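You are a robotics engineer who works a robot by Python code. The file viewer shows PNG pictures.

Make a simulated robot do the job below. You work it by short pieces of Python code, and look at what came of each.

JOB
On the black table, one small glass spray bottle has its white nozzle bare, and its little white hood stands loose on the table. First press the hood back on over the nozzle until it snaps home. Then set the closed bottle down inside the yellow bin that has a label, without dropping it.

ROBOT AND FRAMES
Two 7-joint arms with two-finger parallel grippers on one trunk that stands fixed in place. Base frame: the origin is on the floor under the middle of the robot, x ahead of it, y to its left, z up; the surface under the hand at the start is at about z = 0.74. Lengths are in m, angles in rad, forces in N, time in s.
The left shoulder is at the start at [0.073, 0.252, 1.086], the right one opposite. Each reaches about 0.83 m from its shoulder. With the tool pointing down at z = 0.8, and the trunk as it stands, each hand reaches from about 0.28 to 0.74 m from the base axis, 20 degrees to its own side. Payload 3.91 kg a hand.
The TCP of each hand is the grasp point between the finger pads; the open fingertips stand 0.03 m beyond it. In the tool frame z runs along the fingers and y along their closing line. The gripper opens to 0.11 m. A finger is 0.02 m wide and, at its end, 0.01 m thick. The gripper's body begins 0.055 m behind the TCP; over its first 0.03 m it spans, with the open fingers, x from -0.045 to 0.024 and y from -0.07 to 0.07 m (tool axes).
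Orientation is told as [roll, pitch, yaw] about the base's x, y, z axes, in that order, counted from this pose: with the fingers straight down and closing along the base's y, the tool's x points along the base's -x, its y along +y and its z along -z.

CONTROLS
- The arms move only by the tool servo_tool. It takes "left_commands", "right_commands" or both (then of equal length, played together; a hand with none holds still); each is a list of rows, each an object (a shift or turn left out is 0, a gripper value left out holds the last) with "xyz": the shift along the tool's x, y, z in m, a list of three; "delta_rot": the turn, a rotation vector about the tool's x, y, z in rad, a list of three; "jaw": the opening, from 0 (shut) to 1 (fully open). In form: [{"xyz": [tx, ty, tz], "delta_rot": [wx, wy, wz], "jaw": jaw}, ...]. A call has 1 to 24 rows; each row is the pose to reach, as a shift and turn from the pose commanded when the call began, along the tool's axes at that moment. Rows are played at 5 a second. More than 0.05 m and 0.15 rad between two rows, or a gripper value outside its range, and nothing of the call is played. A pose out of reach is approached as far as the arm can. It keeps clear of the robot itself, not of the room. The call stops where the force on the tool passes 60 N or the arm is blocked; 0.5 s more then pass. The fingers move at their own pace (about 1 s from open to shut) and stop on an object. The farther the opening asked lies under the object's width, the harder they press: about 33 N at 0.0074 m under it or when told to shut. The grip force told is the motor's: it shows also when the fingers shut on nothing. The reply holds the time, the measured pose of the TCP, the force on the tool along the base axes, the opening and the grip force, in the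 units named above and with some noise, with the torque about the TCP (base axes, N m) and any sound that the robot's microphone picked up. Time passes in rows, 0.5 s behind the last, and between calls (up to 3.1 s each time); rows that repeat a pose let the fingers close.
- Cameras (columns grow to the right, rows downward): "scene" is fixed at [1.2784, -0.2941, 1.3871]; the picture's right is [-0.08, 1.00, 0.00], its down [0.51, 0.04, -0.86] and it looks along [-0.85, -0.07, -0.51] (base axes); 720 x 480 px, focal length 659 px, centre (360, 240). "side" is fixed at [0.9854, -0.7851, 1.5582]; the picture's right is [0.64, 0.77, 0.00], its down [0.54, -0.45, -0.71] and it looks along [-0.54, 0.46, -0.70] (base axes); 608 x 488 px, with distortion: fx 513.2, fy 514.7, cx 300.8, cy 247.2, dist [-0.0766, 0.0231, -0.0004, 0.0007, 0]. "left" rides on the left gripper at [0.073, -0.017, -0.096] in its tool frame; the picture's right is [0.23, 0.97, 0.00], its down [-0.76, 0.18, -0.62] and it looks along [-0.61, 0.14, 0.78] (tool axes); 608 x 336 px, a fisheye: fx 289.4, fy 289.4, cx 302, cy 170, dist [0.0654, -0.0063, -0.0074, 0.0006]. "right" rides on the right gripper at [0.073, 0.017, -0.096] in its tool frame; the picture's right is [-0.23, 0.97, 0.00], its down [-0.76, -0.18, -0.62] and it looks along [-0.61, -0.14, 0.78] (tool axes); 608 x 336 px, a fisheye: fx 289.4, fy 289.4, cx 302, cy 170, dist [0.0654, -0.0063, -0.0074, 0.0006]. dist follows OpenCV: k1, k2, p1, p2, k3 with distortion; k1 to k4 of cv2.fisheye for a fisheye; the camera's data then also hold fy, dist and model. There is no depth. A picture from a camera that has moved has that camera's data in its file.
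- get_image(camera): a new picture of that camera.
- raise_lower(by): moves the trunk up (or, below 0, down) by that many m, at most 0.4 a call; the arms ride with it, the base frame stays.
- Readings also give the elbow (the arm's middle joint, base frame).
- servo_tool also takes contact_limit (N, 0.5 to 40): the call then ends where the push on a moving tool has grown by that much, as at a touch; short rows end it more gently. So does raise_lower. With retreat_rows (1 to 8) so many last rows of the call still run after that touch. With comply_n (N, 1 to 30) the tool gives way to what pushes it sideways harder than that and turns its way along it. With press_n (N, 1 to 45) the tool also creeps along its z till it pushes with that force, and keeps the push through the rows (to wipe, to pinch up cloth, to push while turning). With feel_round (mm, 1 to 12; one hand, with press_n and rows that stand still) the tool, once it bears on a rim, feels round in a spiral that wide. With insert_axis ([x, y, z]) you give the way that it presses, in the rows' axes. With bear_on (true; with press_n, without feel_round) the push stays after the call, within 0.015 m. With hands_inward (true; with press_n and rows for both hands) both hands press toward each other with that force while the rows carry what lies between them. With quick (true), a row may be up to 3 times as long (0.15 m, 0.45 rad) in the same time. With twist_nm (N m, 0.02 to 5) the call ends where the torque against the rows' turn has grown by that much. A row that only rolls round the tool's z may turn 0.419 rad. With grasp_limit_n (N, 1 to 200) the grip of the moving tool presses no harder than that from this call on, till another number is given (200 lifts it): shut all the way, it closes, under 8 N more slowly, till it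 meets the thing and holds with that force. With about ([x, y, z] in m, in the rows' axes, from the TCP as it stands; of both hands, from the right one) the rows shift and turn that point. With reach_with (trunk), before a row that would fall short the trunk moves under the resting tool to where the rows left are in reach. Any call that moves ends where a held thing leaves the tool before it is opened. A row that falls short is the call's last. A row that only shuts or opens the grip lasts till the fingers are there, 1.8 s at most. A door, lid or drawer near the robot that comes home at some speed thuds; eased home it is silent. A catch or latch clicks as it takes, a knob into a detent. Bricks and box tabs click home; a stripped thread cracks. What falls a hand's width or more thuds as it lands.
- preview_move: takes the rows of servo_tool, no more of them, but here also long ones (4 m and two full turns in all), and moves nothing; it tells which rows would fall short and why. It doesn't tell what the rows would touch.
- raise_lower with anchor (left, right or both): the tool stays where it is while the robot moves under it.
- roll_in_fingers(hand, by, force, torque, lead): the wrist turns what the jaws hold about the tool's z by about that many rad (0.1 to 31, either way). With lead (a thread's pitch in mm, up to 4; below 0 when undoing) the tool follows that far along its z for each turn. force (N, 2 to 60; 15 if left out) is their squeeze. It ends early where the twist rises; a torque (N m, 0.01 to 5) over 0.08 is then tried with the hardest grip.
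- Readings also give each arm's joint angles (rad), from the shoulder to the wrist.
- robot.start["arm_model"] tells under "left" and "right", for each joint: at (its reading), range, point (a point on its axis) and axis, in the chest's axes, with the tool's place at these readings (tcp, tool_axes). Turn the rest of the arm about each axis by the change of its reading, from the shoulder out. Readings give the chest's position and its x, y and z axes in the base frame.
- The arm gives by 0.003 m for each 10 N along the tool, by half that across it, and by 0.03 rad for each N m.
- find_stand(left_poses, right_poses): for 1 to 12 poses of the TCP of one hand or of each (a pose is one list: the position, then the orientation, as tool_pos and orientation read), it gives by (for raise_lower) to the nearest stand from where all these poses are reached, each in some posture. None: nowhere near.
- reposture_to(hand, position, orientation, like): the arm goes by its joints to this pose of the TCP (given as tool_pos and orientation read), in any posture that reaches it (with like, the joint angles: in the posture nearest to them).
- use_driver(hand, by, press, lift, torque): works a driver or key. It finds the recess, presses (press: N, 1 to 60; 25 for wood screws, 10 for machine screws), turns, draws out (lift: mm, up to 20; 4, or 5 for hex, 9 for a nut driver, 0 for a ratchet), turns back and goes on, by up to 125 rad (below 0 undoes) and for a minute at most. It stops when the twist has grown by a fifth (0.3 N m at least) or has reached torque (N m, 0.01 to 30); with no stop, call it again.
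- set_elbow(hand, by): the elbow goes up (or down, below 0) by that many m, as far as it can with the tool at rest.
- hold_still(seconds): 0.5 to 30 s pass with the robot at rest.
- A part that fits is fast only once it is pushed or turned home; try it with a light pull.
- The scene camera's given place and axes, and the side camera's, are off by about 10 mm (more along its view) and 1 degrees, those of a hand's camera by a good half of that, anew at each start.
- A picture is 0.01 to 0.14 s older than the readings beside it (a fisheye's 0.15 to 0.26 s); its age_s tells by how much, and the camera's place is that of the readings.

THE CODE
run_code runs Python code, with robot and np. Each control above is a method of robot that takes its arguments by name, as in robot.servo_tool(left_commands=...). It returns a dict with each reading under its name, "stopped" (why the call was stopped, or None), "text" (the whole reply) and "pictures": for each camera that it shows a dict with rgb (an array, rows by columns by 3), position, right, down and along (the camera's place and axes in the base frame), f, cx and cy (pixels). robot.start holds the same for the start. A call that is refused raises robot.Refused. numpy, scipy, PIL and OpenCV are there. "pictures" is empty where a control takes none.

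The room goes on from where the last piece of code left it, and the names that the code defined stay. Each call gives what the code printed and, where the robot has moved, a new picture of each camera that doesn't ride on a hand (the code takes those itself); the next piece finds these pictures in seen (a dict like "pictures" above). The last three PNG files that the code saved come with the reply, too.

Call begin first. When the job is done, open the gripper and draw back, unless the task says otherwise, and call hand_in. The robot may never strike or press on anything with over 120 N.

Request:
begin()

```text
The code runs in /workdir/runs/start0.
t: 0.0
left_tool_pos: [0.432, 0.0041, 1.1174]
left_orientation: [-0.001, -0.002, 0.002]
left_ft_force: [0.2, -0.1, -0.5]
left_wrist_torque: [-0.02, -0.02, -0.01]
left_grip_width: 0.11
left_gripper_force: 0.1
left_joint angles: [2.433, 0.201, -1.286, 1.6, -1.223, 1.894, -1.635]
left_elbow: [0.3852, 0.2902, 1.1999]
right_tool_pos: [0.342, -0.3764, 1.1183]
right_orientation: [-0.001, -0.003, -0.001]
right_ft_force: [0.3, 0.2, 0.2]
right_wrist_torque: [0.0, 0.0, -0.01]
right_grip_width: 0.1099
right_gripper_force: 0.2
right_joint angles: [0.668, 2.107, 0.314, 2.105, 2.258, -1.648, 0.613]
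right_elbow: [0.0797, -0.5318, 1.2678]
trunk travel left (down, up): [-0.35, 0.164]
chest position: [0.0556, -0.0005, 1.0953]
chest axes: [[0.8595, 0.0, -0.5112], [0.0, 1.0, 0.0], [0.5112, 0.0, 0.8595]]
at 0 s; pictures: scene, side
```

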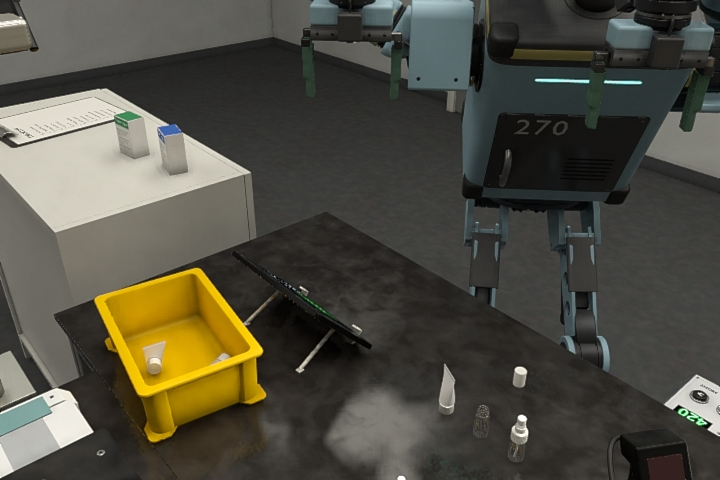

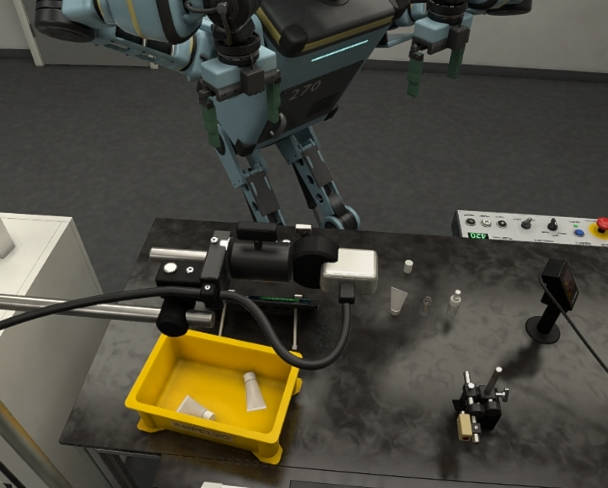

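```python
from PIL import Image
import cv2
print(robot.start.keys())
def save(img,name,scale=1):
    im=Image.fromarray(np.asarray(img).astype(np.uint8))
    if scale!=1: im=im.resize((int(im.width*scale),int(im.height*scale)),Image.LANCZOS)
    im.save(name)
P0=robot.start['pictures']
for k,v in P0.items(): print(k,{a:b for a,b in v.items() if a!='rgb'})
L=robot.get_image(camera='left'); R=robot.get_image(camera='right')
print(L['text'])
for r in (L,R):
  for k,v in r['pictures'].items(): print(k,{a:b for a,b in v.items() if a!='rgb'})
save(np.vstack([L['pictures']['left']['rgb'],R['pictures']['right']['rgb']]),'a.png',1.5)
save(P0['scene']['rgb'][330:480,400:600],'b.png',5)
save(P0['side']['rgb'][200:488,100:600],'c.png',2.5)
print(robot.start['arm_model'])
```

```text
dict_keys(['stopped', 'text', 't', 'left_tool_pos', 'left_orientation', 'left_ft_force', 'left_wrist_torque', 'left_grip_width', 'left_gripper_force', 'left_joint angles', 'left_elbow', 'right_tool_pos', 'right_orientation', 'right_ft_force', 'right_wrist_torque', 'right_grip_width', 'right_gripper_force', 'right_joint angles', 'right_elbow', 'trunk travel left (down, up)', 'chest position', 'chest axes', 'pictures', 'arm_model'])
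scene {'position': array([ 1.2784, -0.2941,  1.3871]), 'right': array([-0.0839,  0.9965,  0.    ]), 'down': array([ 0.5127,  0.0432, -0.8575]), 'along': array([-0.8545, -0.072 , -0.5145]), 'f': 659.4, 'cx': 360.0, 'cy': 240.0, 'age_s': 0.103}
right {'position': array([ 0.2681, -0.3586,  1.2149]), 'right': array([ 2.255e-01,  9.742e-01, -1.000e-04]), 'down': array([ 0.7608, -0.176 ,  0.6246]), 'along': array([ 0.6085, -0.1409, -0.781 ]), 'f': 289.4, 'cx': 302.0, 'cy': 170.0, 'fy': 289.4, 'dist': array([ 0.0654, -0.0063, -0.0074,  0.0006]), 'model': 'fisheye', 'age_s': 0.208}
left {'position': array([ 0.3582, -0.0143,  1.2131]), 'right': array([-2.289e-01,  9.734e-01, -8.000e-04]), 'down': array([0.7606, 0.1794, 0.6239]), 'along': array([ 0.6075,  0.1422, -0.7815]), 'f': 289.4, 'cx': 302.0, 'cy': 170.0, 'fy': 289.4, 'dist': array([ 0.0654, -0.0063, -0.0074,  0.0006]), 'model': 'fisheye', 'age_s': 0.183}
side {'position': array([ 0.9854, -0.7851,  1.5582]), 'right': array([0.6427, 0.7661, 0.    ]), 'down': array([ 0.5393, -0.4524, -0.7103]), 'along': array([-0.5441,  0.4565, -0.7039]), 'f': 513.2, 'cx': 300.8, 'cy': 247.2, 'fy': 514.7, 'dist': array([-0.0766,  0.0231, -0.0004,  0.0007,  0.    ]), 'model': 'radial', 'age_s': 0.094}
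taken
left {'position': array([ 0.3582, -0.0143,  1.2131]), 'right': array([-2.289e-01,  9.734e-01, -8.000e-04]), 'down': array([0.7606, 0.1794, 0.6239]), 'along': array([ 0.6075,  0.1422, -0.7815]), 'f': 289.4, 'cx': 302.0, 'cy': 170.0, 'fy': 289.4, 'dist': array([ 0.0654, -0.0063, -0.0074,  0.0006]), 'model': 'fisheye', 'age_s': 0.183}
right {'position': array([ 0.2681, -0.3586,  1.2149]), 'right': array([ 2.255e-01,  9.742e-01, -1.000e-04]), 'down': array([ 0.7608, -0.176 ,  0.6246]), 'along': array([ 0.6085, -0.1409, -0.781 ]), 'f': 289.4, 'cx': 302.0, 'cy': 170.0, 'fy': 289.4, 'dist': array([ 0.0654, -0.0063, -0.0074,  0.0006]), 'model': 'fisheye', 'age_s': 0.208}
{'left': {'at': [2.43386, 0.20036, -1.28578, 1.60082, -1.22313, 1.89386, -1.63555], 'range': [[-1.15192, 2.96706], [-0.40143, 2.56563], [-2.56563, 2.56563], [0.03491, 2.51327], [-2.86234, 2.86234], [-2.00713, 2.00713], [-3.00197, 3.00197]], 'point': [[0.02, 0.182, 0.0], [0.02, 0.252, 0.0], [0.0836, 0.2719, 0.0743], [0.2293, 0.29, 0.2576], [0.2377, 0.2022, 0.3103], [0.215, 0.0046, 0.3741], [0.2432, 0.0045, 0.3269]], 'axis': [[0.0, -1.0, 0.0], [-0.7598, 0.0, 0.6501], [-0.6371, -0.1991, -0.7446], [0.7656, -0.2755, -0.5814], [0.1085, 0.946, -0.3055], [0.8571, 0.0666, 0.5109], [-0.5121, 0.0005, 0.859]], 'slides': [False, False, False, False, False, False, False], 'tcp': [0.3123, 0.0045, 0.2109], 'tool_axes': [[-0.859, -0.002, -0.5121], [-0.0015, 1.0, -0.0014], [0.5121, -0.0005, -0.859]]}, 'right': {'at': [0.66898, 2.10644, 0.31486, 2.10487, 2.25898, -1.64794, 0.61279], 'range': [[-1.15192, 2.96706], [-0.40143, 2.56563], [-2.56563, 2.56563], [0.03491, 2.51327], [-2.86234, 2.86234], [-2.00713, 2.00713], [-3.00197, 3.00197]], 'point': [[0.02, -0.182, 0.0], [0.02, -0.252, 0.0], [-0.0116, -0.3379, 0.04], [-0.0679, -0.5334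, 0.1572], [-0.0022, -0.4968, 0.2273], [0.1359, -0.377, 0.3283], [0.164, -0.377, 0.281]], 'axis': [[0.0, -1.0, 0.0], [-0.7845, 0.0, -0.6201], [-0.3165, -0.8599, 0.4004], [-0.75, 0.4853, 0.4494], [0.661, 0.5738, 0.4836], [0.4943, -0.8178, 0.2947], [0.5119, -0.0001, -0.859]], 'slides': [False, False, False, False, False, False, False], 'tcp': [0.2331, -0.377, 0.1651], 'tool_axes': [[-0.859, -0.0003, -0.5119], [-0.0002, 1.0, -0.0003], [0.5119, -0.0001, -0.859]]}}
at 0 s; pictures: a.png, b.png, c.png
```

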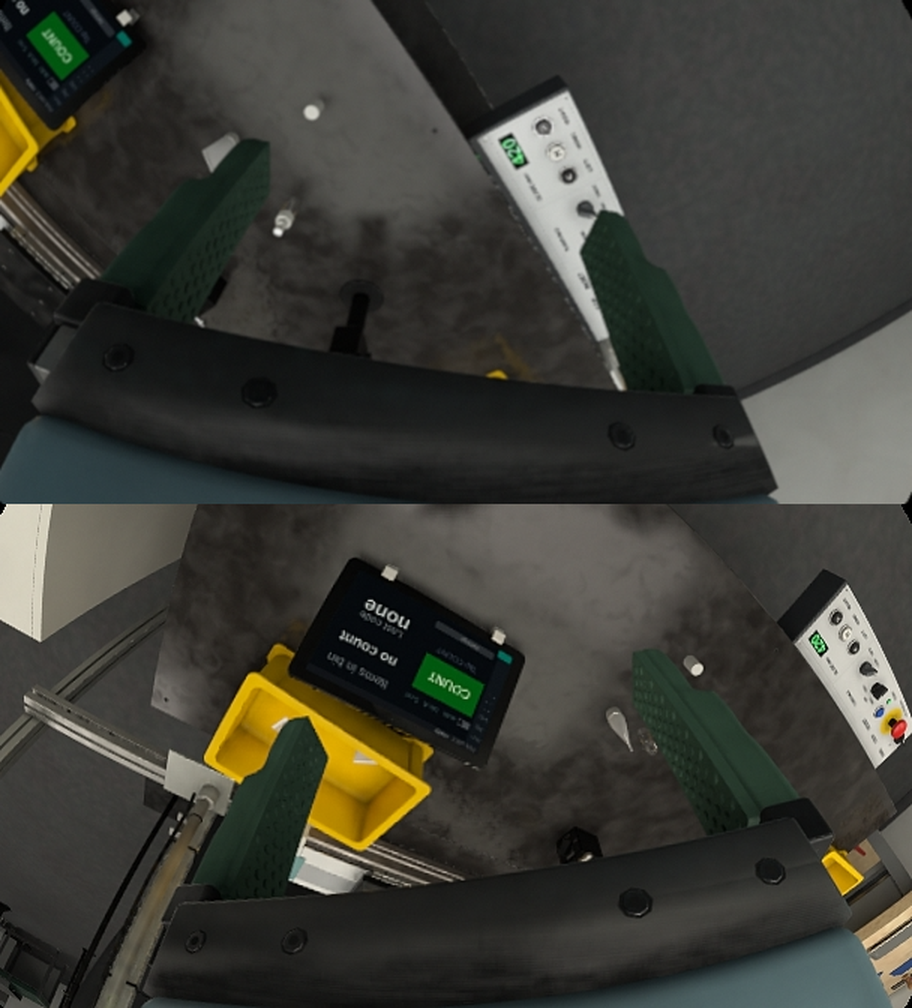

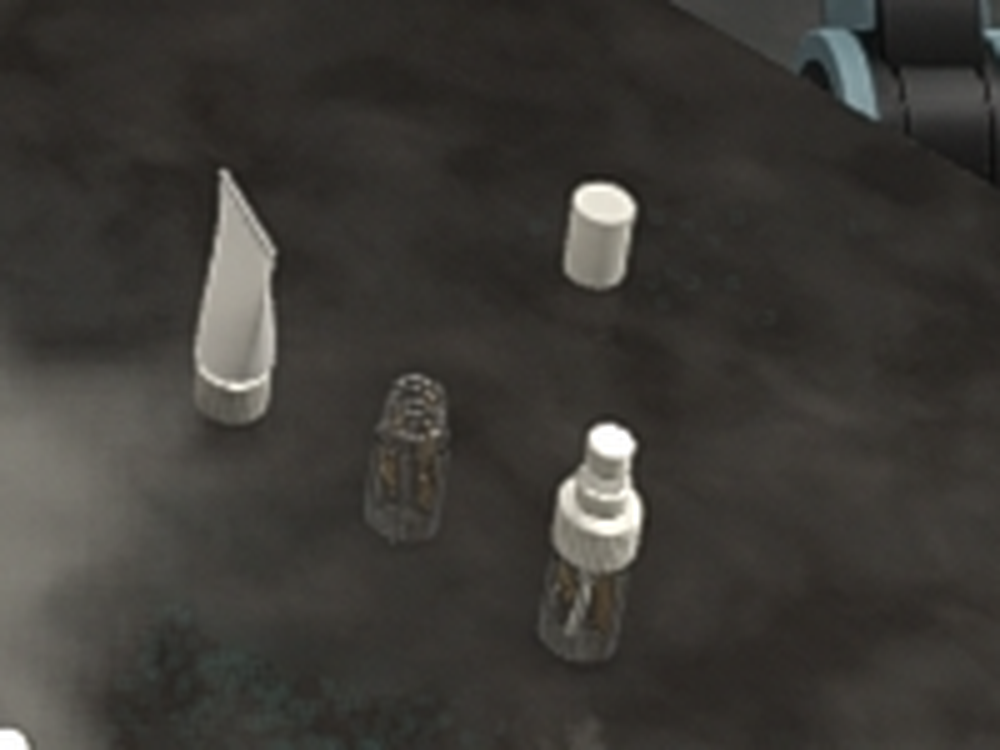

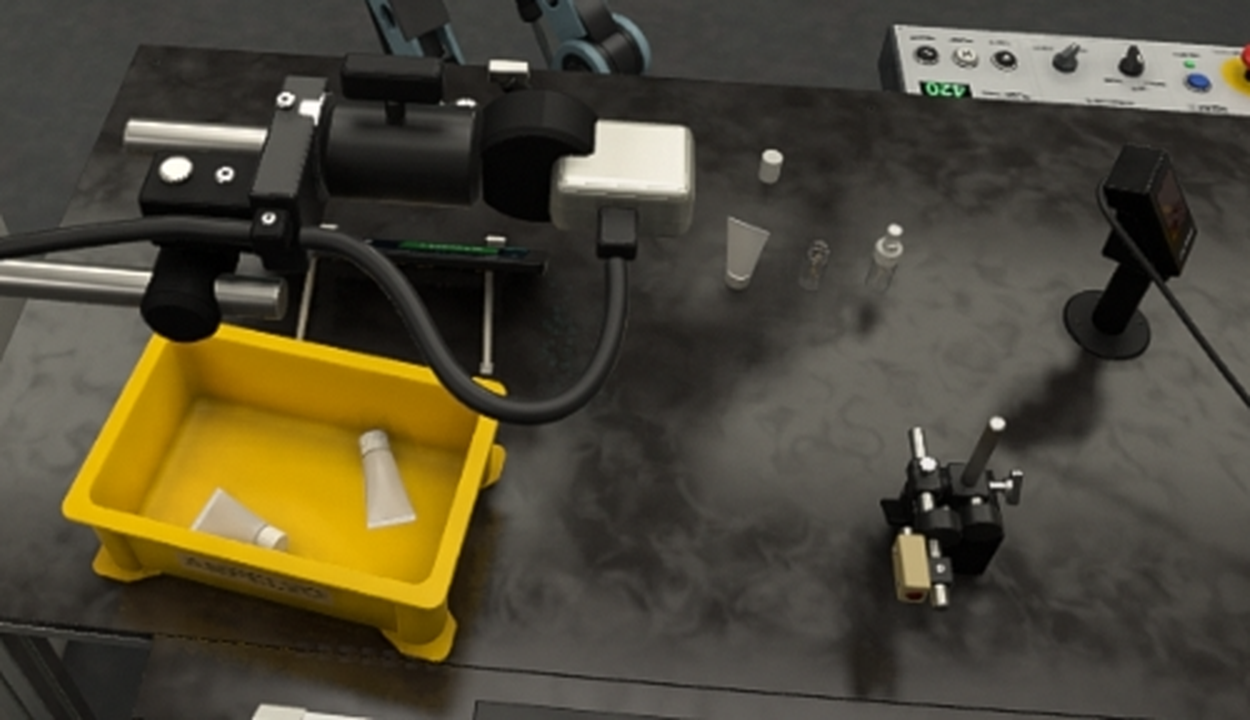

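```python
from scipy.spatial.transform import Rotation as Rot
np.set_printoptions(precision=4,suppress=True)
def camR(c): return np.array([c['right'],c['down'],c['along']])
def Kd(c): return np.array([[c['f'],0,c['cx']],[0,c.get('fy',c['f']),c['cy']],[0,0,1.]])
def ray(c,u,v):
    p=np.array([[[u,v]]],float); m=c.get('model')
    if m=='fisheye': q=cv2.fisheye.undistortPoints(p,Kd(c),np.array(c['dist']))[0,0]
    elif m=='radial': q=cv2.undistortPoints(p,Kd(c),np.array(c['dist']))[0,0]
    else: q=np.array([(u-c['cx'])/c['f'],(v-c['cy'])/c['f']])
    d=camR(c).T@np.array([q[0],q[1],1]); return np.array(c['position']),d/np.linalg.norm(d)
def proj(c,X):
    X=np.atleast_2d(X); Y=(X-c['position'])@camR(c).T; m=c.get('model')
    if m=='fisheye':
        r=np.hypot(Y[:,0],Y[:,1]); th=np.arctan2(r,Y[:,2]); k=c['dist']
        td=th*(1+k[0]*th**2+k[1]*th**4+k[2]*th**6+k[3]*th**8)
        q=Y[:,:2]*(td/np.maximum(r,1e-9))[:,None]
    else:
        q=Y[:,:2]/Y[:,2:]
        if m=='radial':
            k1,k2,p1,p2,k3=c['dist']; r2=(q**2).sum(1); x,y=q.T
            s=1+k1*r2+k2*r2**2+k3*r2**3
            q=np.stack([x*s+2*p1*x*y+p2*(r2+2*x*x),y*s+p1*(r2+2*y*y)+2*p2*x*y],1)
    return np.squeeze(np.stack([q[:,0]*c['f']+c['cx'],q[:,1]*c.get('fy',c['f'])+c['cy']],1))
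def onz(c,u,v,z):
    o,d=ray(c,u,v); return o+d*(z-o[2])/d[2]
def tri(obs):
    A=np.zeros((3,3));b=np.zeros(3);rs=[ray(*o) for o in obs]
    for o,d in rs:
        M=np.eye(3)-np.outer(d,d);A+=M;b+=M@o
    X=np.linalg.solve(A,b)
    return X,[round(float(np.linalg.norm(np.cross(X-o,d))),4) for o,d in rs]
sc=P0['scene'];sd=P0['side'];l0=L['pictures']['left'];r0=R['pictures']['right']
print('hood top',tri([(sc,520.6,370.6),(sd,408.6,262.6),(l0,208.5,74.5),(r0,464,109)]))
print('hood top',tri([(sc,520.6,370.6),(sd,408.6,262.6)]))
print('noz top',tri([(sc,522,418),(sd,458,292),(l0,185.5,154)]))
print('hood base',onz(sc,519,384,.74),'bottle base',onz(sc,516,457,.74),onz(sd,451,312,.74))
print('vial',onz(sc,481,433,.74),'tube',onz(sc,446.5,410,.74))
for n,a,b in [('c1',(95,298),(125,403)),('c2',(199,267),(165,330)),('c3',(263,352),(302,352)),('c4',(142,397),(277,443))]:
    print(n,tri([(sc,*a),(sd,*b)]))
print('tablet',tri([(sc,371,347),(sd,318,307)]), tri([(sc,233,252),(r0,192,117)]))
save(sd['rgb'][400:470,150:260],'a.png',8)
save(r0['rgb'][200:300,520:608],'b.png',8)
```

```text
hood top (array([ 0.5518, -0.1216,  0.756 ]), [0.0104, 0.0039, 0.0091, 0.0121])
hood top (array([ 0.5573, -0.1243,  0.7566]), [0.0066, 0.0066])
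noz top (array([ 0.6934, -0.1492,  0.8024]), [0.0054, 0.0064, 0.0061])
hood base [ 0.575  -0.1302  0.74  ] bottle base [ 0.7053 -0.1495  0.74  ] [ 0.6904 -0.1411  0.74  ]
vial [ 0.6699 -0.1897  0.74  ] tube [ 0.6333 -0.2326  0.74  ]
c1 (array([ 0.5081, -0.75  ,  0.8113]), [0.01, 0.01])
c2 (array([ 0.414 , -0.6241,  0.807 ]), [0.0044, 0.0044])
c3 (array([ 0.6165, -0.473 ,  0.8182]), [0.0088, 0.0088])
c4 (array([ 0.7127, -0.6023,  0.8172]), [0.0061, 0.0061])
tablet (array([ 0.5096, -0.3406,  0.7398]), [0.0028, 0.0028]) (array([ 0.423 , -0.5654,  0.8399]), [0.0003, 0.0003])
at 0 s; pictures: a.png, b.png
```

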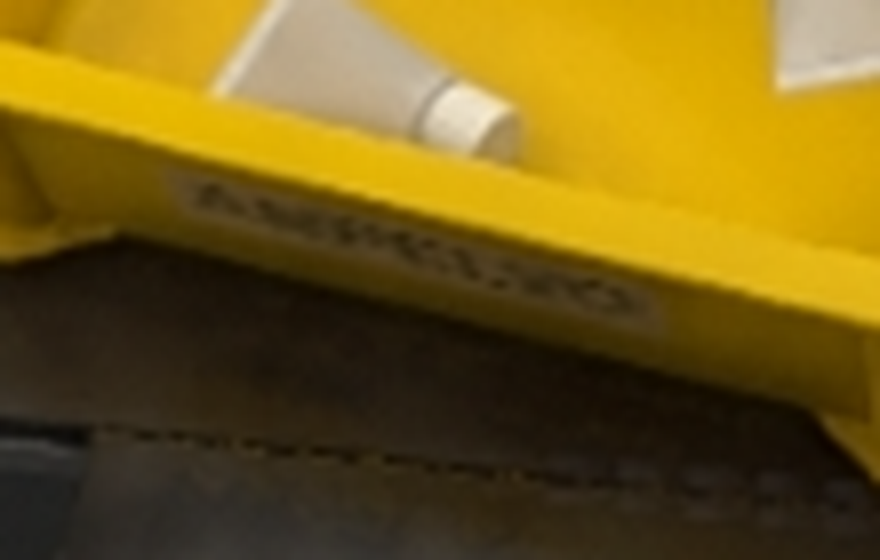

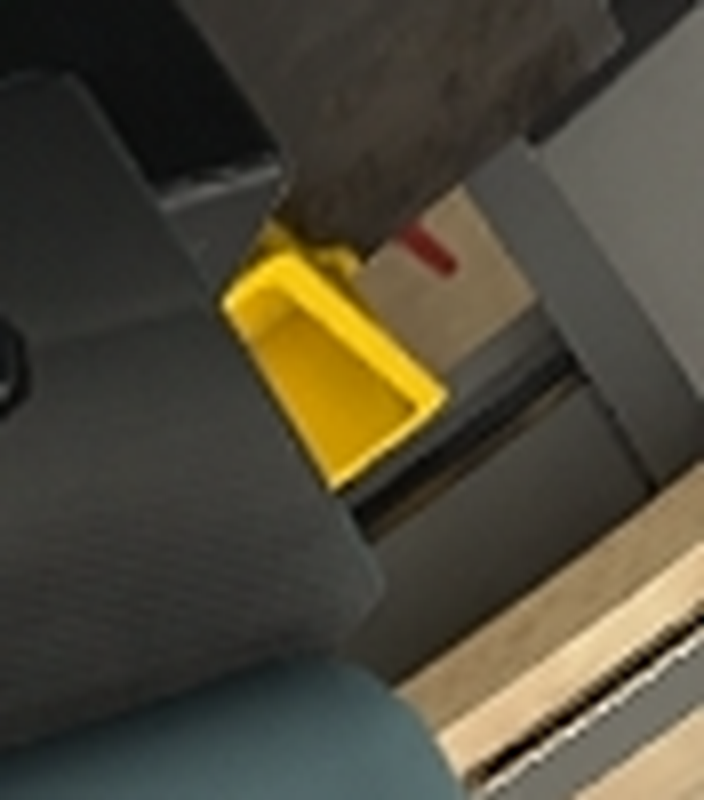

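```python
save(sc['rgb'][0:120,0:160],'a.png',6)
for uv in [(350,270),(325,255),(378,285),(180,280),(0,300)]:
    o,d=ray(sd,*uv)
    print(uv)
    for s in (0.3,0.35,0.4,0.45,0.5,0.55,0.6,0.7):
        X=o+d*s; print('   ',s,X,proj(sc,X),proj(r0,X))
print(robot.find_stand(right_poses=[[0.555,-0.123,0.76,0,0,0],[0.695,-0.148,0.80,0,0,0],[0.695,-0.148,0.9,0,0,0],[0.56,-0.61,0.78,0,0,0],[0.56,-0.61,0.95,0,0,0]]))
```

```text
(350, 270)
    0.3 [ 0.8486 -0.633   1.3388] [-117.4924  -66.4586] [223.0745 498.2858]
    0.35 [ 0.8258 -0.6076  1.3022] [-39.4819 -11.5622] [231.9445 483.4158]
    0.4 [ 0.803  -0.5822  1.2657] [26.9028 35.1531] [241.6652 466.5261]
    0.45 [ 0.7802 -0.5569  1.2291] [84.0806 75.3895] [252.2609 447.4223]
    0.5 [ 0.7574 -0.5315  1.1925] [133.8424 110.4072] [263.7212 425.9551]
    0.55 [ 0.7346 -0.5062  1.156 ] [177.5433 141.1598] [275.9871 402.0558]
    0.6 [ 0.7118 -0.4808  1.1194] [216.227  168.3817] [288.939  375.7768]
    0.7 [ 0.6662 -0.4301  1.0463] [281.6429 214.4153] [316.0888 317.0998]
(325, 255)
    0.3 [ 0.8339 -0.6395  1.3441] [-114.1602  -78.0897] [215.7138 501.0291]
    0.35 [ 0.8086 -0.6153  1.3084] [-37.9356 -25.4401] [223.1491 486.6936]
    0.4 [ 0.7834 -0.591   1.2727] [26.7188 19.2177] [231.4285 470.2741]
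    0.45 [ 0.7581 -0.5668  1.237 ] [82.2515 57.575 ] [240.6192 451.5037]
    0.5 [ 0.7329 -0.5425  1.2013] [130.4658  90.8774] [250.7657 430.1363]
    0.55 [ 0.7076 -0.5182  1.1656] [172.7189 120.0622] [261.8741 405.9857]
    0.6 [ 0.6824 -0.494   1.1299] [210.052  145.8488] [273.8922 378.9787]
    0.7 [ 0.6319 -0.4455  1.0585] [273.0369 189.3535] [300.0553 317.0223]
(378, 285)
    0.3 [ 0.8648 -0.6257  1.3345] [-122.298   -55.5405] [230.8408 495.9358]
    0.35 [ 0.8447 -0.5992  1.2972] [-42.1281   1.9492] [241.122  480.6637]
    0.4 [ 0.8246 -0.5726  1.2599] [26.3714 51.0702] [252.2142 463.471 ]
    0.45 [ 0.8045 -0.546   1.2226] [85.576  93.5257] [264.0941 444.2379]
    0.5 [ 0.7844 -0.5195  1.1853] [137.2573 130.5863] [276.697  422.9053]
    0.55 [ 0.7643 -0.4929  1.148 ] [182.7637 163.2189] [289.9082 399.5035]
    0.6 [ 0.7442 -0.4663  1.1107] [223.1395 192.1724] [303.5592 374.1775]
    0.7 [ 0.704  -0.4132  1.0361] [291.6182 241.2784] [331.2702 318.9845]
(180, 280)
    0.3 [ 0.7926 -0.7133  1.3398] [-169.3869  -78.2371] [166.6745 491.1766]
    0.35 [ 0.7605 -0.7014  1.3034] [-104.0806  -30.6976] [163.4914 474.6122]
    0.4 [ 0.7284 -0.6894  1.267 ] [-49.3398   9.1508] [160.4056 455.7468]
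    0.45 [ 0.6962 -0.6775  1.2306] [-2.7925 43.0348] [157.5316 434.2964]
    0.5 [ 0.6641 -0.6655  1.1943] [37.2729 72.2002] [155.0188 410.0031]
    0.55 [ 0.632  -0.6535  1.1579] [72.1222 97.5686] [153.0526 382.679 ]
    0.6 [ 0.5998 -0.6416  1.1215] [102.7117 119.8361] [151.8477 352.2663]
    0.7 [ 0.5356 -0.6177  1.0487] [153.8953 157.095 ] [152.6042 283.0009]
(0, 300)
    0.3 [ 0.7616 -0.7986  1.3588] [-255.0772 -111.5183] [117.1179 486.2418]
    0.35 [ 0.7243 -0.8008  1.3256] [-198.197   -68.3424] [103.9053 468.4581]
    0.4 [ 0.687  -0.8031  1.2924] [-150.7777  -32.348 ] [ 90.3844 448.3892]
    0.45 [ 0.6497 -0.8053  1.2592] [-110.6403   -1.8809] [ 76.7656 425.8746]
    0.5 [ 0.6124 -0.8075  1.2259] [-76.2268  24.2412] [ 63.3241 400.8247]
    0.55 [ 0.5751 -0.8098  1.1927] [-46.3945  46.8859] [ 50.3948 373.2564]
    0.6 [ 0.5378 -0.812   1.1595] [-20.2856  66.7043] [ 38.3551 343.3284]
    0.7 [ 0.4633 -0.8165  1.093 ] [23.2409 99.7439] [ 18.4634 277.8553]
{'stopped': None, 'text': 'by: None', 'by': None, 'pictures': {}}
at 0 s; pictures: scene, side, a.png
```

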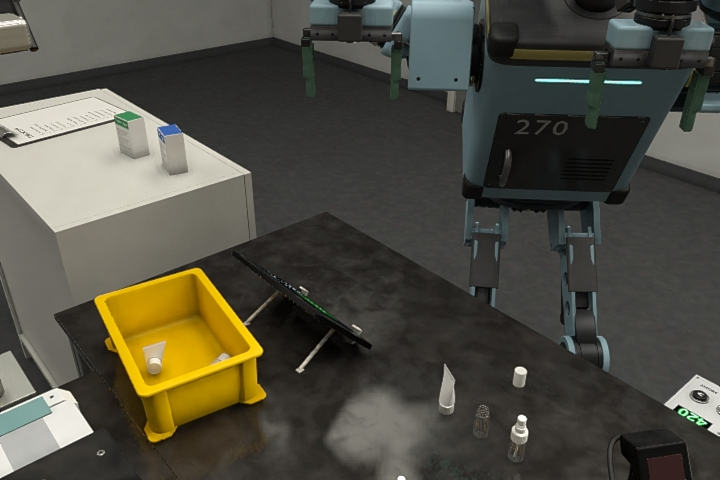

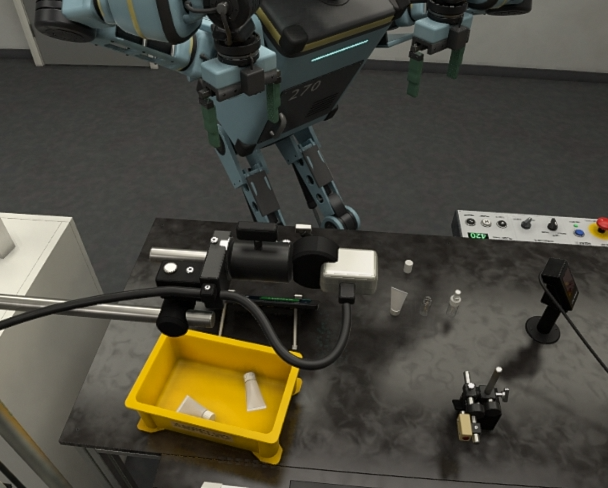

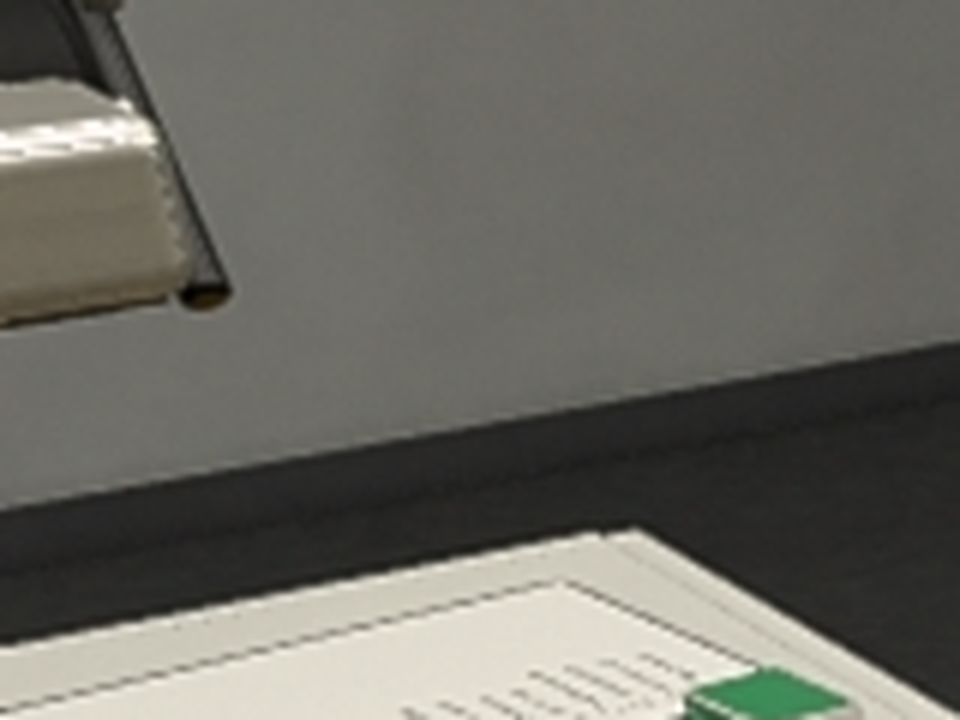

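```python
for h in ('right','left'):
  for p in [[0.555,-0.123,0.76,0,0,0],[0.695,-0.148,0.80,0,0,0],[0.695,-0.148,0.85,0,0,0],[0.695,-0.148,0.9,0,0,0],[0.56,-0.61,0.78,0,0,0],[0.56,-0.61,0.9,0,0,0],[0.56,-0.61,0.78,0,0,-0.6],[0.56,-0.61,0.9,0,0,-0.6],[0.56,-0.61,0.9,0,-0.3,-0.6],[0.56,-0.61,0.9,0,0.3,-0.6]]:
    print(h,p,robot.find_stand(**{h+'_poses':[p]})['text'])
R0=np.diag([-1.,1,-1])
def ori2R(o): return Rot.from_euler('xyz',o).as_matrix()@R0
def R2ori(Rm): return Rot.from_matrix(Rm@R0.T).as_euler('xyz')
st=robot.start
def prev(h,p,o):
    Rc=ori2R(st[h+'_orientation']); pc=np.array(st[h+'_tool_pos'])
    row={'xyz':list(Rc.T@(np.array(p)-pc)),'delta_rot':list(Rot.from_matrix(Rc.T@ori2R(o)).as_rotvec())}
    return robot.preview_move(**{h+'_commands':[row]})['text']
print(prev('right',[0.695,-0.148,0.8],[0,0,0]))
print(prev('right',[0.695,-0.148,0.86],[0,0,0]))
print(prev('right',[0.56,-0.61,0.78],[0,0,0]))
print(prev('right',[0.56,-0.61,0.9],[0,0,0]))
```

```text
right [0.555, -0.123, 0.76, 0, 0, 0] by: 0.0
right [0.695, -0.148, 0.8, 0, 0, 0] by: -0.2
right [0.695, -0.148, 0.85, 0, 0, 0] by: -0.2
right [0.695, -0.148, 0.9, 0, 0, 0] by: None
right [0.56, -0.61, 0.78, 0, 0, 0] by: -0.2
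right [0.56, -0.61, 0.9, 0, 0, 0] by: 0.0
right [0.56, -0.61, 0.78, 0, 0, -0.6] by: -0.2
right [0.56, -0.61, 0.9, 0, 0, -0.6] by: 0.0
right [0.56, -0.61, 0.9, 0, -0.3, -0.6] by: -0.1
right [0.56, -0.61, 0.9, 0, 0.3, -0.6] by: None
left [0.555, -0.123, 0.76, 0, 0, 0] by: -0.2
left [0.695, -0.148, 0.8, 0, 0, 0] by: None
left [0.695, -0.148, 0.85, 0, 0, 0] by: None
left [0.695, -0.148, 0.9, 0, 0, 0] by: None
left [0.56, -0.61, 0.78, 0, 0, 0] by: None
left [0.56, -0.61, 0.9, 0, 0, 0] by: None
left [0.56, -0.61, 0.78, 0, 0, -0.6] by: None
left [0.56, -0.61, 0.9, 0, 0, -0.6] by: None
left [0.56, -0.61, 0.9, 0, -0.3, -0.6] by: None
left [0.56, -0.61, 0.9, 0, 0.3, -0.6] by: None
right hand would fall short: row 1 (row 1: joint 2 at its end (1 is at the shoulder); short by 0.136 m and 0.0 rad; another posture of the arm reaches the last pose; with reach_with the robot looks for a place from which the rows are in reach)
right hand would fall short: row 1 (row 1: joint 2 at its end (1 is at the shoulder); short by 0.129 m and 0.0 rad; another posture of the arm reaches the last pose; with reach_with the robot looks for a place from which the rows are in reach)
every row is in reach
every row is in reach
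at 0 s; pictures: scene, side
```

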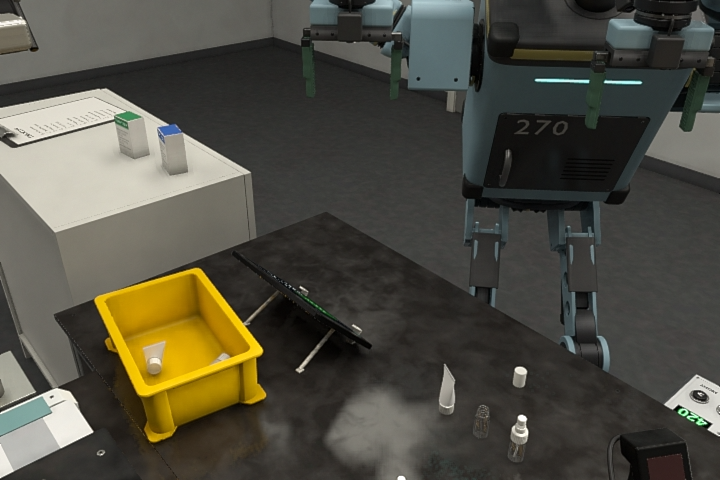

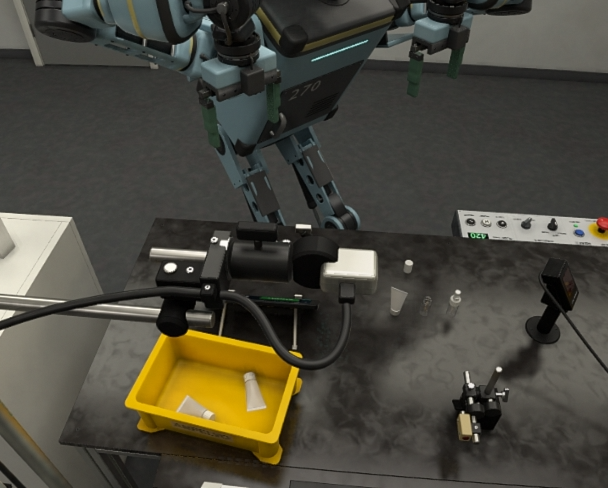

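```python
print('scanner base',onz(sd,543,330,.735),tri([(sd,543,330),(l0,240,197)]))
print('scanner top',tri([(sd,556,261),(sc,655,433)]))
print('sensor base',onz(sd,485,425,.735),'rod top',tri([(sd,499,370),(sc,401,479)]))
print('table corners',[onz(sd,*p,.735) for p in [(156,218),(60,443),(608,248),(608,487)]])
AM=robot.start['arm_model']
def fk(h,q,full=False):
    m=AM[h]; T=np.eye(4); pts=[]
    for i in range(7):
        a=np.array(m['axis'][i]);a/=np.linalg.norm(a);p=np.array(m['point'][i])
        pts.append(T[:3,:3]@p+T[:3,3])
        Rm=Rot.from_rotvec(a*(q[i]-m['at'][i])).as_matrix()
        Ti=np.eye(4);Ti[:3,:3]=Rm;Ti[:3,3]=p-Rm@p; T=T@Ti
    p=T[:3,:3]@np.array(m['tcp'])+T[:3,3]; Rm=T[:3,:3]@np.array(m['tool_axes']).T
    C=np.array(st['chest axes']).T;c=np.array(st['chest position'])
    if full: return C@p+c,C@Rm,np.array(pts)@C.T+c
    return C@p+c,C@Rm
print(fk('right',AM['right']['at'],True))
from scipy.optimize import least_squares
def ik(h,p,Rm,q0=None,n=12,seed=0):
    rg=np.array(AM[h]['range']);mid=rg.mean(1);hw=(rg[:,1]-rg[:,0])/2
    rs=np.random.RandomState(seed);out=[]
    for k in range(n):
        qi=np.array(q0) if (q0 is not None and k==0) else mid+hw*rs.uniform(-.8,.8,7)
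        qi=np.clip(qi,rg[:,0]+1e-3,rg[:,1]-1e-3)
        def f(q):
            a,b=fk(h,q); return np.r_[(a-p)*10,Rot.from_matrix(b@Rm.T).as_rotvec()*2,0.02*((q-mid)/hw)**3]
        s=least_squares(f,qi,bounds=(rg[:,0],rg[:,1]),max_nfev=60)
        e=np.linalg.norm(s.fun[:6]); marg=np.min(np.minimum(s.x-rg[:,0],rg[:,1]-s.x))
        if e<0.01 and not any(np.abs(s.x-o[1]).max()<0.2 for o in out): out.append((round(marg,2),s.x.round(2),fk(h,s.x,True)[2][3].round(3)))
    return sorted(out,key=lambda o:-o[0])
import time
for p,o in [([0.695,-0.148,0.82],[0,0,0]),([0.695,-0.148,0.82],[0,-.35,0]),([0.695,-0.148,0.88],[0,-.35,0]),([0.555,-0.123,0.76],[0,-.35,0]),([0.56,-0.61,0.79],[0,-.35,-.6])]:
    t=time.time();print(p,o)
    for s in ik('right',np.array(p),ori2R(o),n=8): print('   ',s)
    print(time.time()-t)
```

```text
scanner base [ 0.8378 -0.0322  0.735 ] (array([ 0.8372, -0.0454,  0.7437]), [0.0047, 0.0047])
scanner top (array([ 0.8064, -0.0466,  0.9082]), [0.0066, 0.0066])
sensor base [ 0.8822 -0.287   0.735 ] rod top (array([ 0.8631, -0.2889,  0.8826]), [0.0031, 0.0031])
table corners [array([ 0.0454, -0.4566,  0.735 ]), array([ 0.446 , -0.8607,  0.735 ]), array([0.8116, 0.2956, 0.735 ]), array([ 1.0773, -0.2246,  0.735 ])]
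(array([ 0.3403, -0.3775,  1.118 ]), array([[-1.    , -0.0003,  0.0009],
       [-0.0003,  1.    , -0.0001],
       [-0.0009, -0.0002, -1.    ]]), array([[ 0.0728, -0.1825,  1.0851],
       [ 0.0728, -0.2525,  1.0851],
       [ 0.0661, -0.3384,  1.1356],
       [ 0.0776, -0.5339,  1.2651],
       [ 0.1699, -0.4973,  1.2918],
       [ 0.3402, -0.3775,  1.308 ],
       [ 0.3402, -0.3775,  1.253 ]]))
[0.695, -0.148, 0.82] [0, 0, 0]
    (np.float64(0.46), array([ 1.95,  0.07, -1.42,  0.49,  1.37, -1.5 ,  0.42]), array([ 0.403, -0.246,  1.038]))
    (np.float64(0.44), array([ 1.88,  0.05, -1.12,  0.49,  1.08, -1.57,  0.39]), array([ 0.401, -0.241,  1.024]))
    (np.float64(0.29), array([ 2.  ,  0.07, -1.61,  0.5 , -1.58,  1.45, -2.72]), array([ 0.405, -0.247,  1.047]))
1.7406775951385498
[0.695, -0.148, 0.82] [0, -0.35, 0]
    (np.float64(0.72), array([ 2.01,  0.35, -1.68,  1.13, -1.86,  1.16, -2.28]), array([ 0.394, -0.34 ,  1.051]))
    (np.float64(0.71), array([ 1.87,  0.35, -1.41,  1.13,  1.09, -1.29,  0.8 ]), array([ 0.388, -0.339,  1.014]))
    (np.float64(0.57), array([ 1.71,  0.3 , -1.09,  1.13,  0.85, -1.44,  0.7 ]), array([ 0.379, -0.325,  0.972]))
    (np.float64(0.42), array([ 1.54,  0.16, -0.68,  1.13,  0.5 , -1.58,  0.51]), array([ 0.364, -0.287,  0.925]))
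1.3764252662658691
[0.695, -0.148, 0.88] [0, -0.35, 0]
    (np.float64(0.71), array([ 2.1 ,  0.37, -1.65,  1.17, -1.8 ,  1.25, -2.3 ]), array([ 0.394, -0.345,  1.082]))
    (np.float64(0.65), array([ 2.  ,  0.37, -1.45,  1.17,  1.19, -1.36,  0.81]), array([ 0.392, -0.345,  1.053]))
    (np.float64(0.54), array([ 1.88,  0.34, -1.23,  1.17,  1.02, -1.47,  0.76]), array([ 0.389, -0.338,  1.021]))
    (np.float64(0.32), array([ 1.64,  0.18, -0.71,  1.17,  0.58, -1.68,  0.55]), array([ 0.378, -0.294,  0.956]))
1.371687889099121
[0.555, -0.123, 0.76] [0, -0.35, 0]
    (np.float64(0.72), array([ 1.91,  0.53, -1.76,  1.73, -2.14,  1.22, -1.79]), array([ 0.368, -0.394,  1.021]))
    (np.float64(0.66), array([ 1.75,  0.54, -1.55,  1.73,  0.91, -1.35,  1.26]), array([ 0.355, -0.397,  0.981]))
    (np.float64(0.51), array([ 1.54,  0.51, -1.27,  1.73,  0.77, -1.5 ,  1.13]), array([ 0.335, -0.39 ,  0.929]))
    (np.float64(0.26), array([ 1.16,  0.28, -0.73,  1.73,  0.4 , -1.74,  0.76]), array([ 0.282, -0.326,  0.835]))
1.6098978519439697
[0.56, -0.61, 0.79] [0, -0.35, -0.6]
    (np.float64(0.72), array([ 1.26,  1.11, -0.67,  1.27,  1.02, -1.28,  0.62]), array([ 0.199, -0.543,  0.978]))
    (np.float64(0.59), array([ 1.76,  1.22, -1.45,  1.27, -1.86,  1.07, -2.42]), array([ 0.206, -0.555,  1.04 ]))
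    (np.float64(0.47), array([-0.63,  2.09,  0.48,  1.27, -1.37,  0.69, -2.39]), array([ 0.246, -0.534,  1.131]))
    (np.float64(0.44), array([2.03, 0.04, 1.84, 1.27, 1.83, 1.04, 2.32]), array([ 0.403, -0.295,  1.051]))
    (np.float64(0.42), array([ 1.75,  0.02,  1.43,  1.27, -0.96, -1.32, -0.68]), array([ 0.385, -0.29 ,  0.971]))
2.030391216278076
at 0 s; pictures: none, as the robot has not moved
```

```python
LOG=[]
cmd={h:(np.array(st[h+'_tool_pos']),ori2R([0,0,0])) for h in ('left','right')}
def upd(r):
    global st
    st={**st,**{k:v for k,v in r.items() if k not in('pictures',)}}
    LOG.append({k:v for k,v in r.items() if k!='pictures'})
    return r
def pose(h): return np.array(st[h+'_tool_pos']),ori2R(st[h+'_orientation'])
def brief(r,h):
    print(h,'t',r.get('t'),'pos',r.get(h+'_tool_pos'),'ori',r.get(h+'_orientation'),'F',r.get(h+'_ft_force'),'w',r.get(h+'_grip_width'),'gf',r.get(h+'_gripper_force'),'stopped:',r['stopped'])
    for l in r['text'].split('\n'):
        if any(w in l.lower() for w in('sound','click','thud','short','heard','micro')): print('   >>',l)
def rows_to(h,p,Rm,step=0.03,rstep=0.1,jaw=None,hold=1,n=None):
    pc,Rc=pose(h); d=Rc.T@(np.array(p)-pc); w=Rot.from_matrix(Rc.T@Rm).as_rotvec()
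    if n is None: n=int(max(1,np.ceil(np.linalg.norm(d)/step),np.ceil(np.linalg.norm(w)/rstep)))
    rows=[{'xyz':[float(x) for x in d*(i+1)/n],'delta_rot':[float(x) for x in w*(i+1)/n]} for i in range(n)]
    rows+= [dict(rows[-1]) for _ in range(hold)]
    if jaw is not None:
        for r in rows: r['jaw']=jaw
    return rows
def move(h,p,o=None,step=0.03,rstep=0.1,jaw=None,hold=1,quiet=False,**kw):
    Rm=pose(h)[1] if o is None else (ori2R(o) if np.ndim(o)==1 else o)
    rows=rows_to(h,p,Rm,step,rstep,jaw,hold)
    assert len(rows)<=24,len(rows)
    r=upd(robot.servo_tool(**{h+'_commands':rows},**kw))
    if not quiet: brief(r,h)
    return r
print(robot.preview_move(left_commands=rows_to('left',[0.42,0.2,1.1],ori2R([0,0,0])))['text'])
r=move('left',[0.42,0.2,1.1],[0,0,0])
print(r['text']); print(r['pictures'].keys())
sol=ik('right',np.array([0.48,-0.2,1.0]),ori2R([0,-.35,0]),q0=[2,.6,-1.6,1.7,1.1,-1.4,1.2],n=6)
for s in sol: print(s)
qa=np.array(st['right_joint angles'])
qb=min(sol,key=lambda s:np.linalg.norm(s[1]-qa))[1]
for a in np.linspace(0,1,9):
    p,Rm,pts=fk('right',qa+(qb-qa)*a,True);print(a,p,Rm[:,2],pts[3])
```

```text
every row is in reach
left t 2.0 pos [0.4208, 0.1991, 1.0982] ori [-0.003, -0.002, 0.002] F [-0.1, -0.2, 0.1] w 0.11 gf 0.1 stopped: None
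t: 2.0
left_tool_pos: [0.4208, 0.1991, 1.0982]
left_orientation: [-0.003, -0.002, 0.002]
left_ft_force: [-0.1, -0.2, 0.1]
left_wrist_torque: [0.0, 0.01, 0.02]
left_grip_width: 0.11
left_gripper_force: 0.1
left_joint angles: [2.519, 0.798, -1.429, 1.965, -1.122, 1.847, -1.888]
left_elbow: [0.3048, 0.4669, 1.194]
right_tool_pos: [0.3422, -0.3767, 1.1182]
right_orientation: [-0.001, -0.003, -0.001]
right_ft_force: [-0.3, -1.1, 0.2]
right_wrist_torque: [0.0, 0.05, 0.01]
right_grip_width: 0.1099
right_gripper_force: 0.1
right_joint angles: [0.667, 2.105, 0.314, 2.107, 2.257, -1.646, 0.613]
right_elbow: [0.0803, -0.534, 1.2654]
left joints allow a turn about the tool's z of: [1.047, -5.061]
trunk travel left (down, up): [-0.35, 0.164]
chest position: [0.0558, 0.0001, 1.0967]
chest axes: [[0.8599, 0.0002, -0.5104], [-0.0001, 1.0, 0.0003], [0.5104, -0.0002, 0.8599]]
dict_keys([])
(np.float64(0.36), array([ 2.31,  0.87, -1.5 ,  2.15,  1.47, -1.59,  1.28]), array([ 0.306, -0.486,  1.137]))
(np.float64(0.36), array([ 2.33,  0.87, -1.53,  2.15, -1.67,  1.57, -1.86]), array([ 0.305, -0.486,  1.141]))
0.0 [ 0.3407 -0.3768  1.1183] [ 0.0007  0.0003 -0.9999] [ 0.0781 -0.5336  1.2659]
0.125 [ 0.3423 -0.4107  1.0927] [ 0.0618  0.0903 -0.9939] [ 0.0597 -0.56    1.2149]
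0.25 [ 0.3527 -0.422   1.06  ] [ 0.1041  0.1742 -0.9791] [ 0.0622 -0.5772  1.1619]
0.375 [ 0.3729 -0.4108  1.0283] [ 0.1281  0.2402 -0.9621] [ 0.0848 -0.5846  1.1148]
0.5 [ 0.3992 -0.3802  1.0046] [ 0.1396  0.2762 -0.9508] [ 0.1236 -0.5821  1.0809]
0.625 [ 0.4263 -0.3364  0.9915] [ 0.1509  0.272  -0.9503] [ 0.1725 -0.5701  1.0651]
0.75 [ 0.4493 -0.2869  0.9884] [ 0.1791  0.2224 -0.9583] [ 0.224  -0.5495  1.0699]
0.875 [ 0.4667 -0.2397  0.9922] [ 0.24    0.1285 -0.9622] [ 0.2705 -0.5213  1.0948]
1.0 [ 0.48   -0.2021  1.0004] [ 0.3414 -0.0016 -0.9398] [ 0.3051 -0.4869  1.1364]
at 2 s; pictures: scene, side
```

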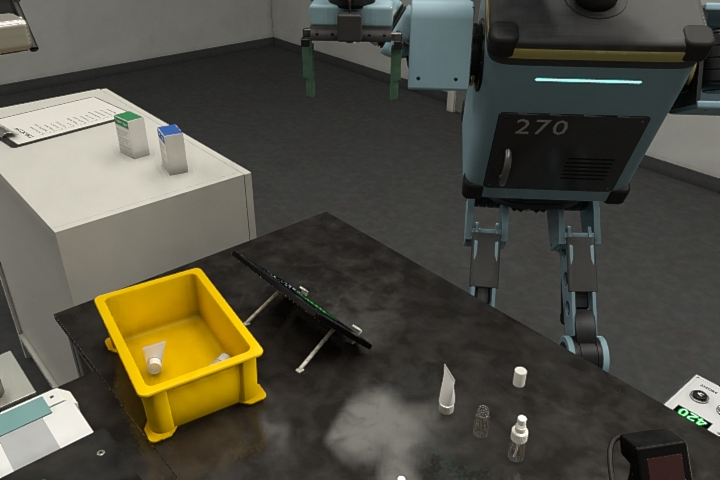

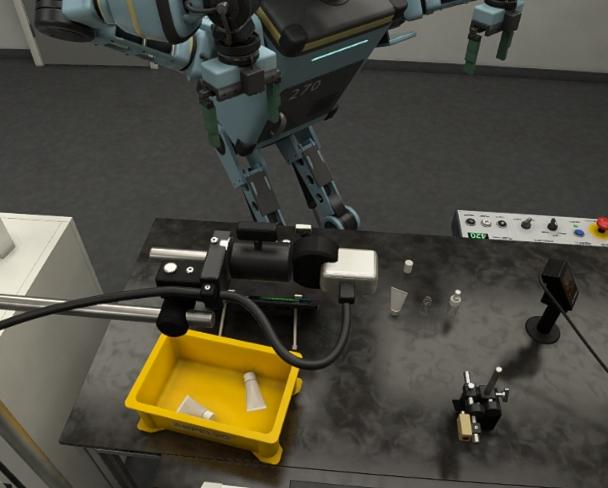

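```python
r=upd(robot.reposture_to(hand='right',position=[0.48,-0.2,1.0],orientation=[0,-.35,0],like=[float(x) for x in qb]))
brief(r,'right');print(st['right_joint angles'],st['right_elbow'])
V=[]
def snap(h,wait=0.5):
    if wait: upd(robot.hold_still(seconds=wait))
    r=robot.get_image(camera=h); c=r['pictures'][h]; c['hand']=h; c['tool']=pose(h) if h in('left','right') else None
    c['w']=st.get(h+'_grip_width'); V.append(c); return c
c=snap('right');save(c['rgb'],'a.png',2)
```

```text
right t 6.2 pos [0.4805, -0.1998, 1.0002] ori [0.0, -0.349, 0.003] F [-0.1, -0.6, 0.2] w 0.1099 gf 0.1 stopped: None
[2.197, 0.859, -1.412, 2.152, 1.419, -1.634, 1.274] [0.311, -0.4835, 1.1241]
at 7 s; pictures: scene, side, a.png
```

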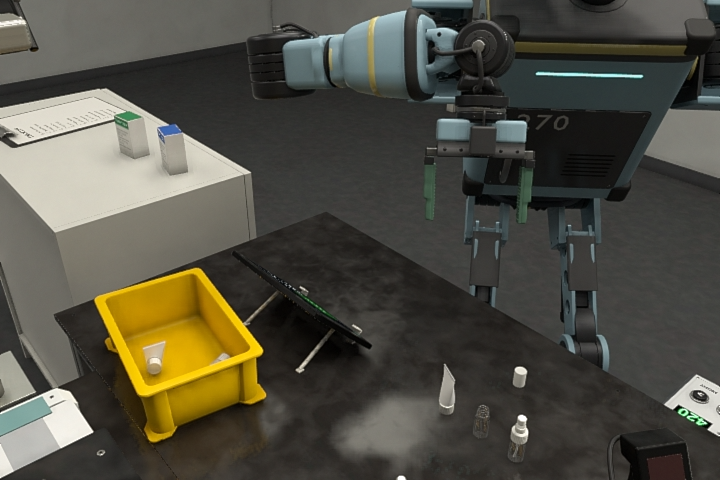

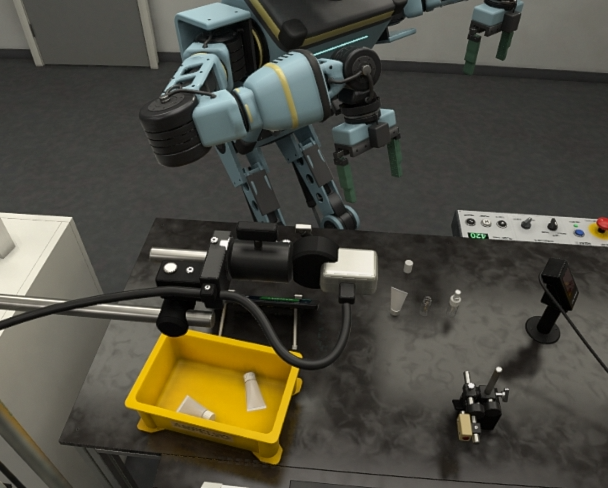

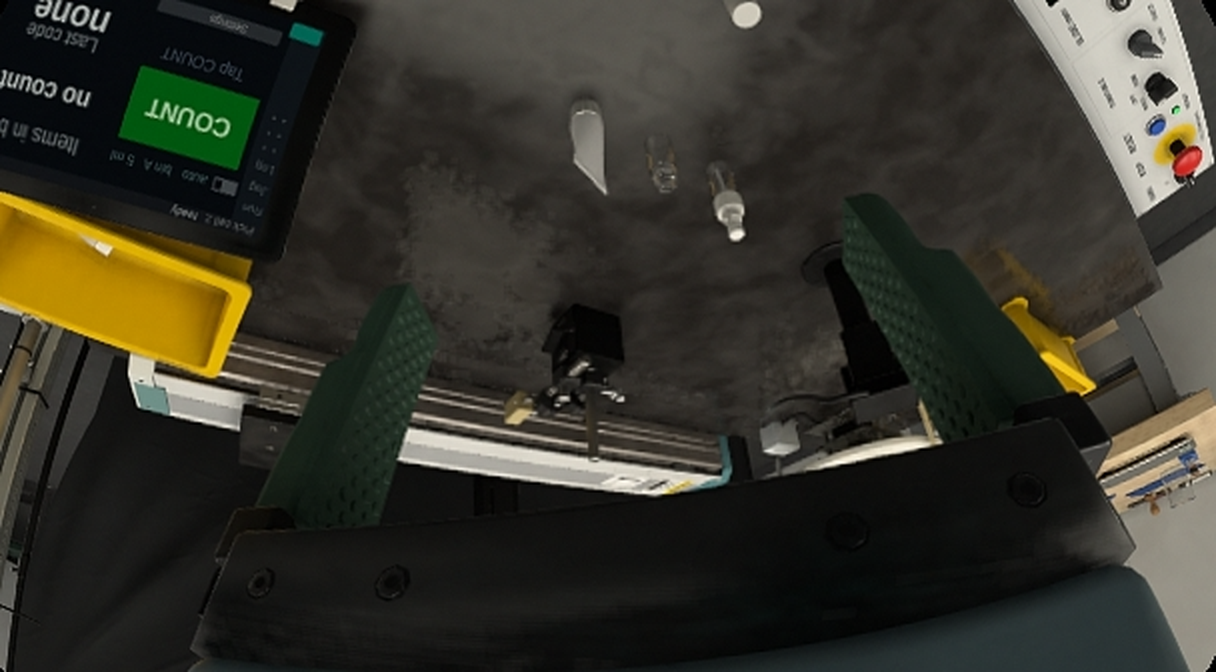

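```python
ims=[]
for p,o in [([0.52,-0.14,0.87],[0,-.2,0]),([0.53,-0.13,0.82],[0,-.35,0]),([0.53,-0.13,0.82],[0,-.35,0.6]),([0.53,-0.12,0.82],[0,-.35,-0.5])]:
    rows=rows_to('right',p,ori2R(o)); t=robot.preview_move(right_commands=rows)['text']; print(t)
    if 'every row' not in t: break
    move('right',p,o); print(st['right_joint angles'],st['right_elbow']); ims.append(snap('right')['rgb'])
save(np.vstack(ims[:2]),'a.png',2);save(np.vstack(ims[2:]),'b.png',2)
```

```text
every row is in reach
right t 8.2 pos [0.5182, -0.1379, 0.8692] ori [-0.003, -0.197, -0.003] F [-0.8, 0.6, 0.6] w 0.1099 gf 0.0 stopped: None
[1.97, 0.62, -1.545, 1.876, 1.272, -1.501, 1.265] [0.3589, -0.4198, 1.064]
every row is in reach
right t 9.7 pos [0.5295, -0.1307, 0.8206] ori [0.002, -0.354, 0.004] F [0.9, 0.1, -0.7] w 0.1099 gf 0.0 stopped: None
[1.899, 0.609, -1.627, 1.899, 1.018, -1.375, 1.353] [0.3563, -0.4167, 1.0369]
every row is in reach
right t 11.8 pos [0.5317, -0.131, 0.8184] ori [0.0, -0.353, 0.595] F [-0.7, -0.1, 1.2] w 0.1099 gf 0.0 stopped: None
[1.923, 0.689, -1.649, 1.883, 1.164, -1.152, 0.679] [0.3431, -0.4395, 1.046]
every row is in reach
right t 15.0 pos [0.529, -0.1205, 0.8212] ori [-0.006, -0.347, -0.505] F [0.7, 0.1, -0.4] w 0.1099 gf 0.0 stopped: None
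[1.878, 0.48, -1.583, 1.806, 1.021, -1.606, 1.847] [0.3744, -0.3791, 1.0259]
at 16 s; pictures: scene, side, a.png, b.png
```

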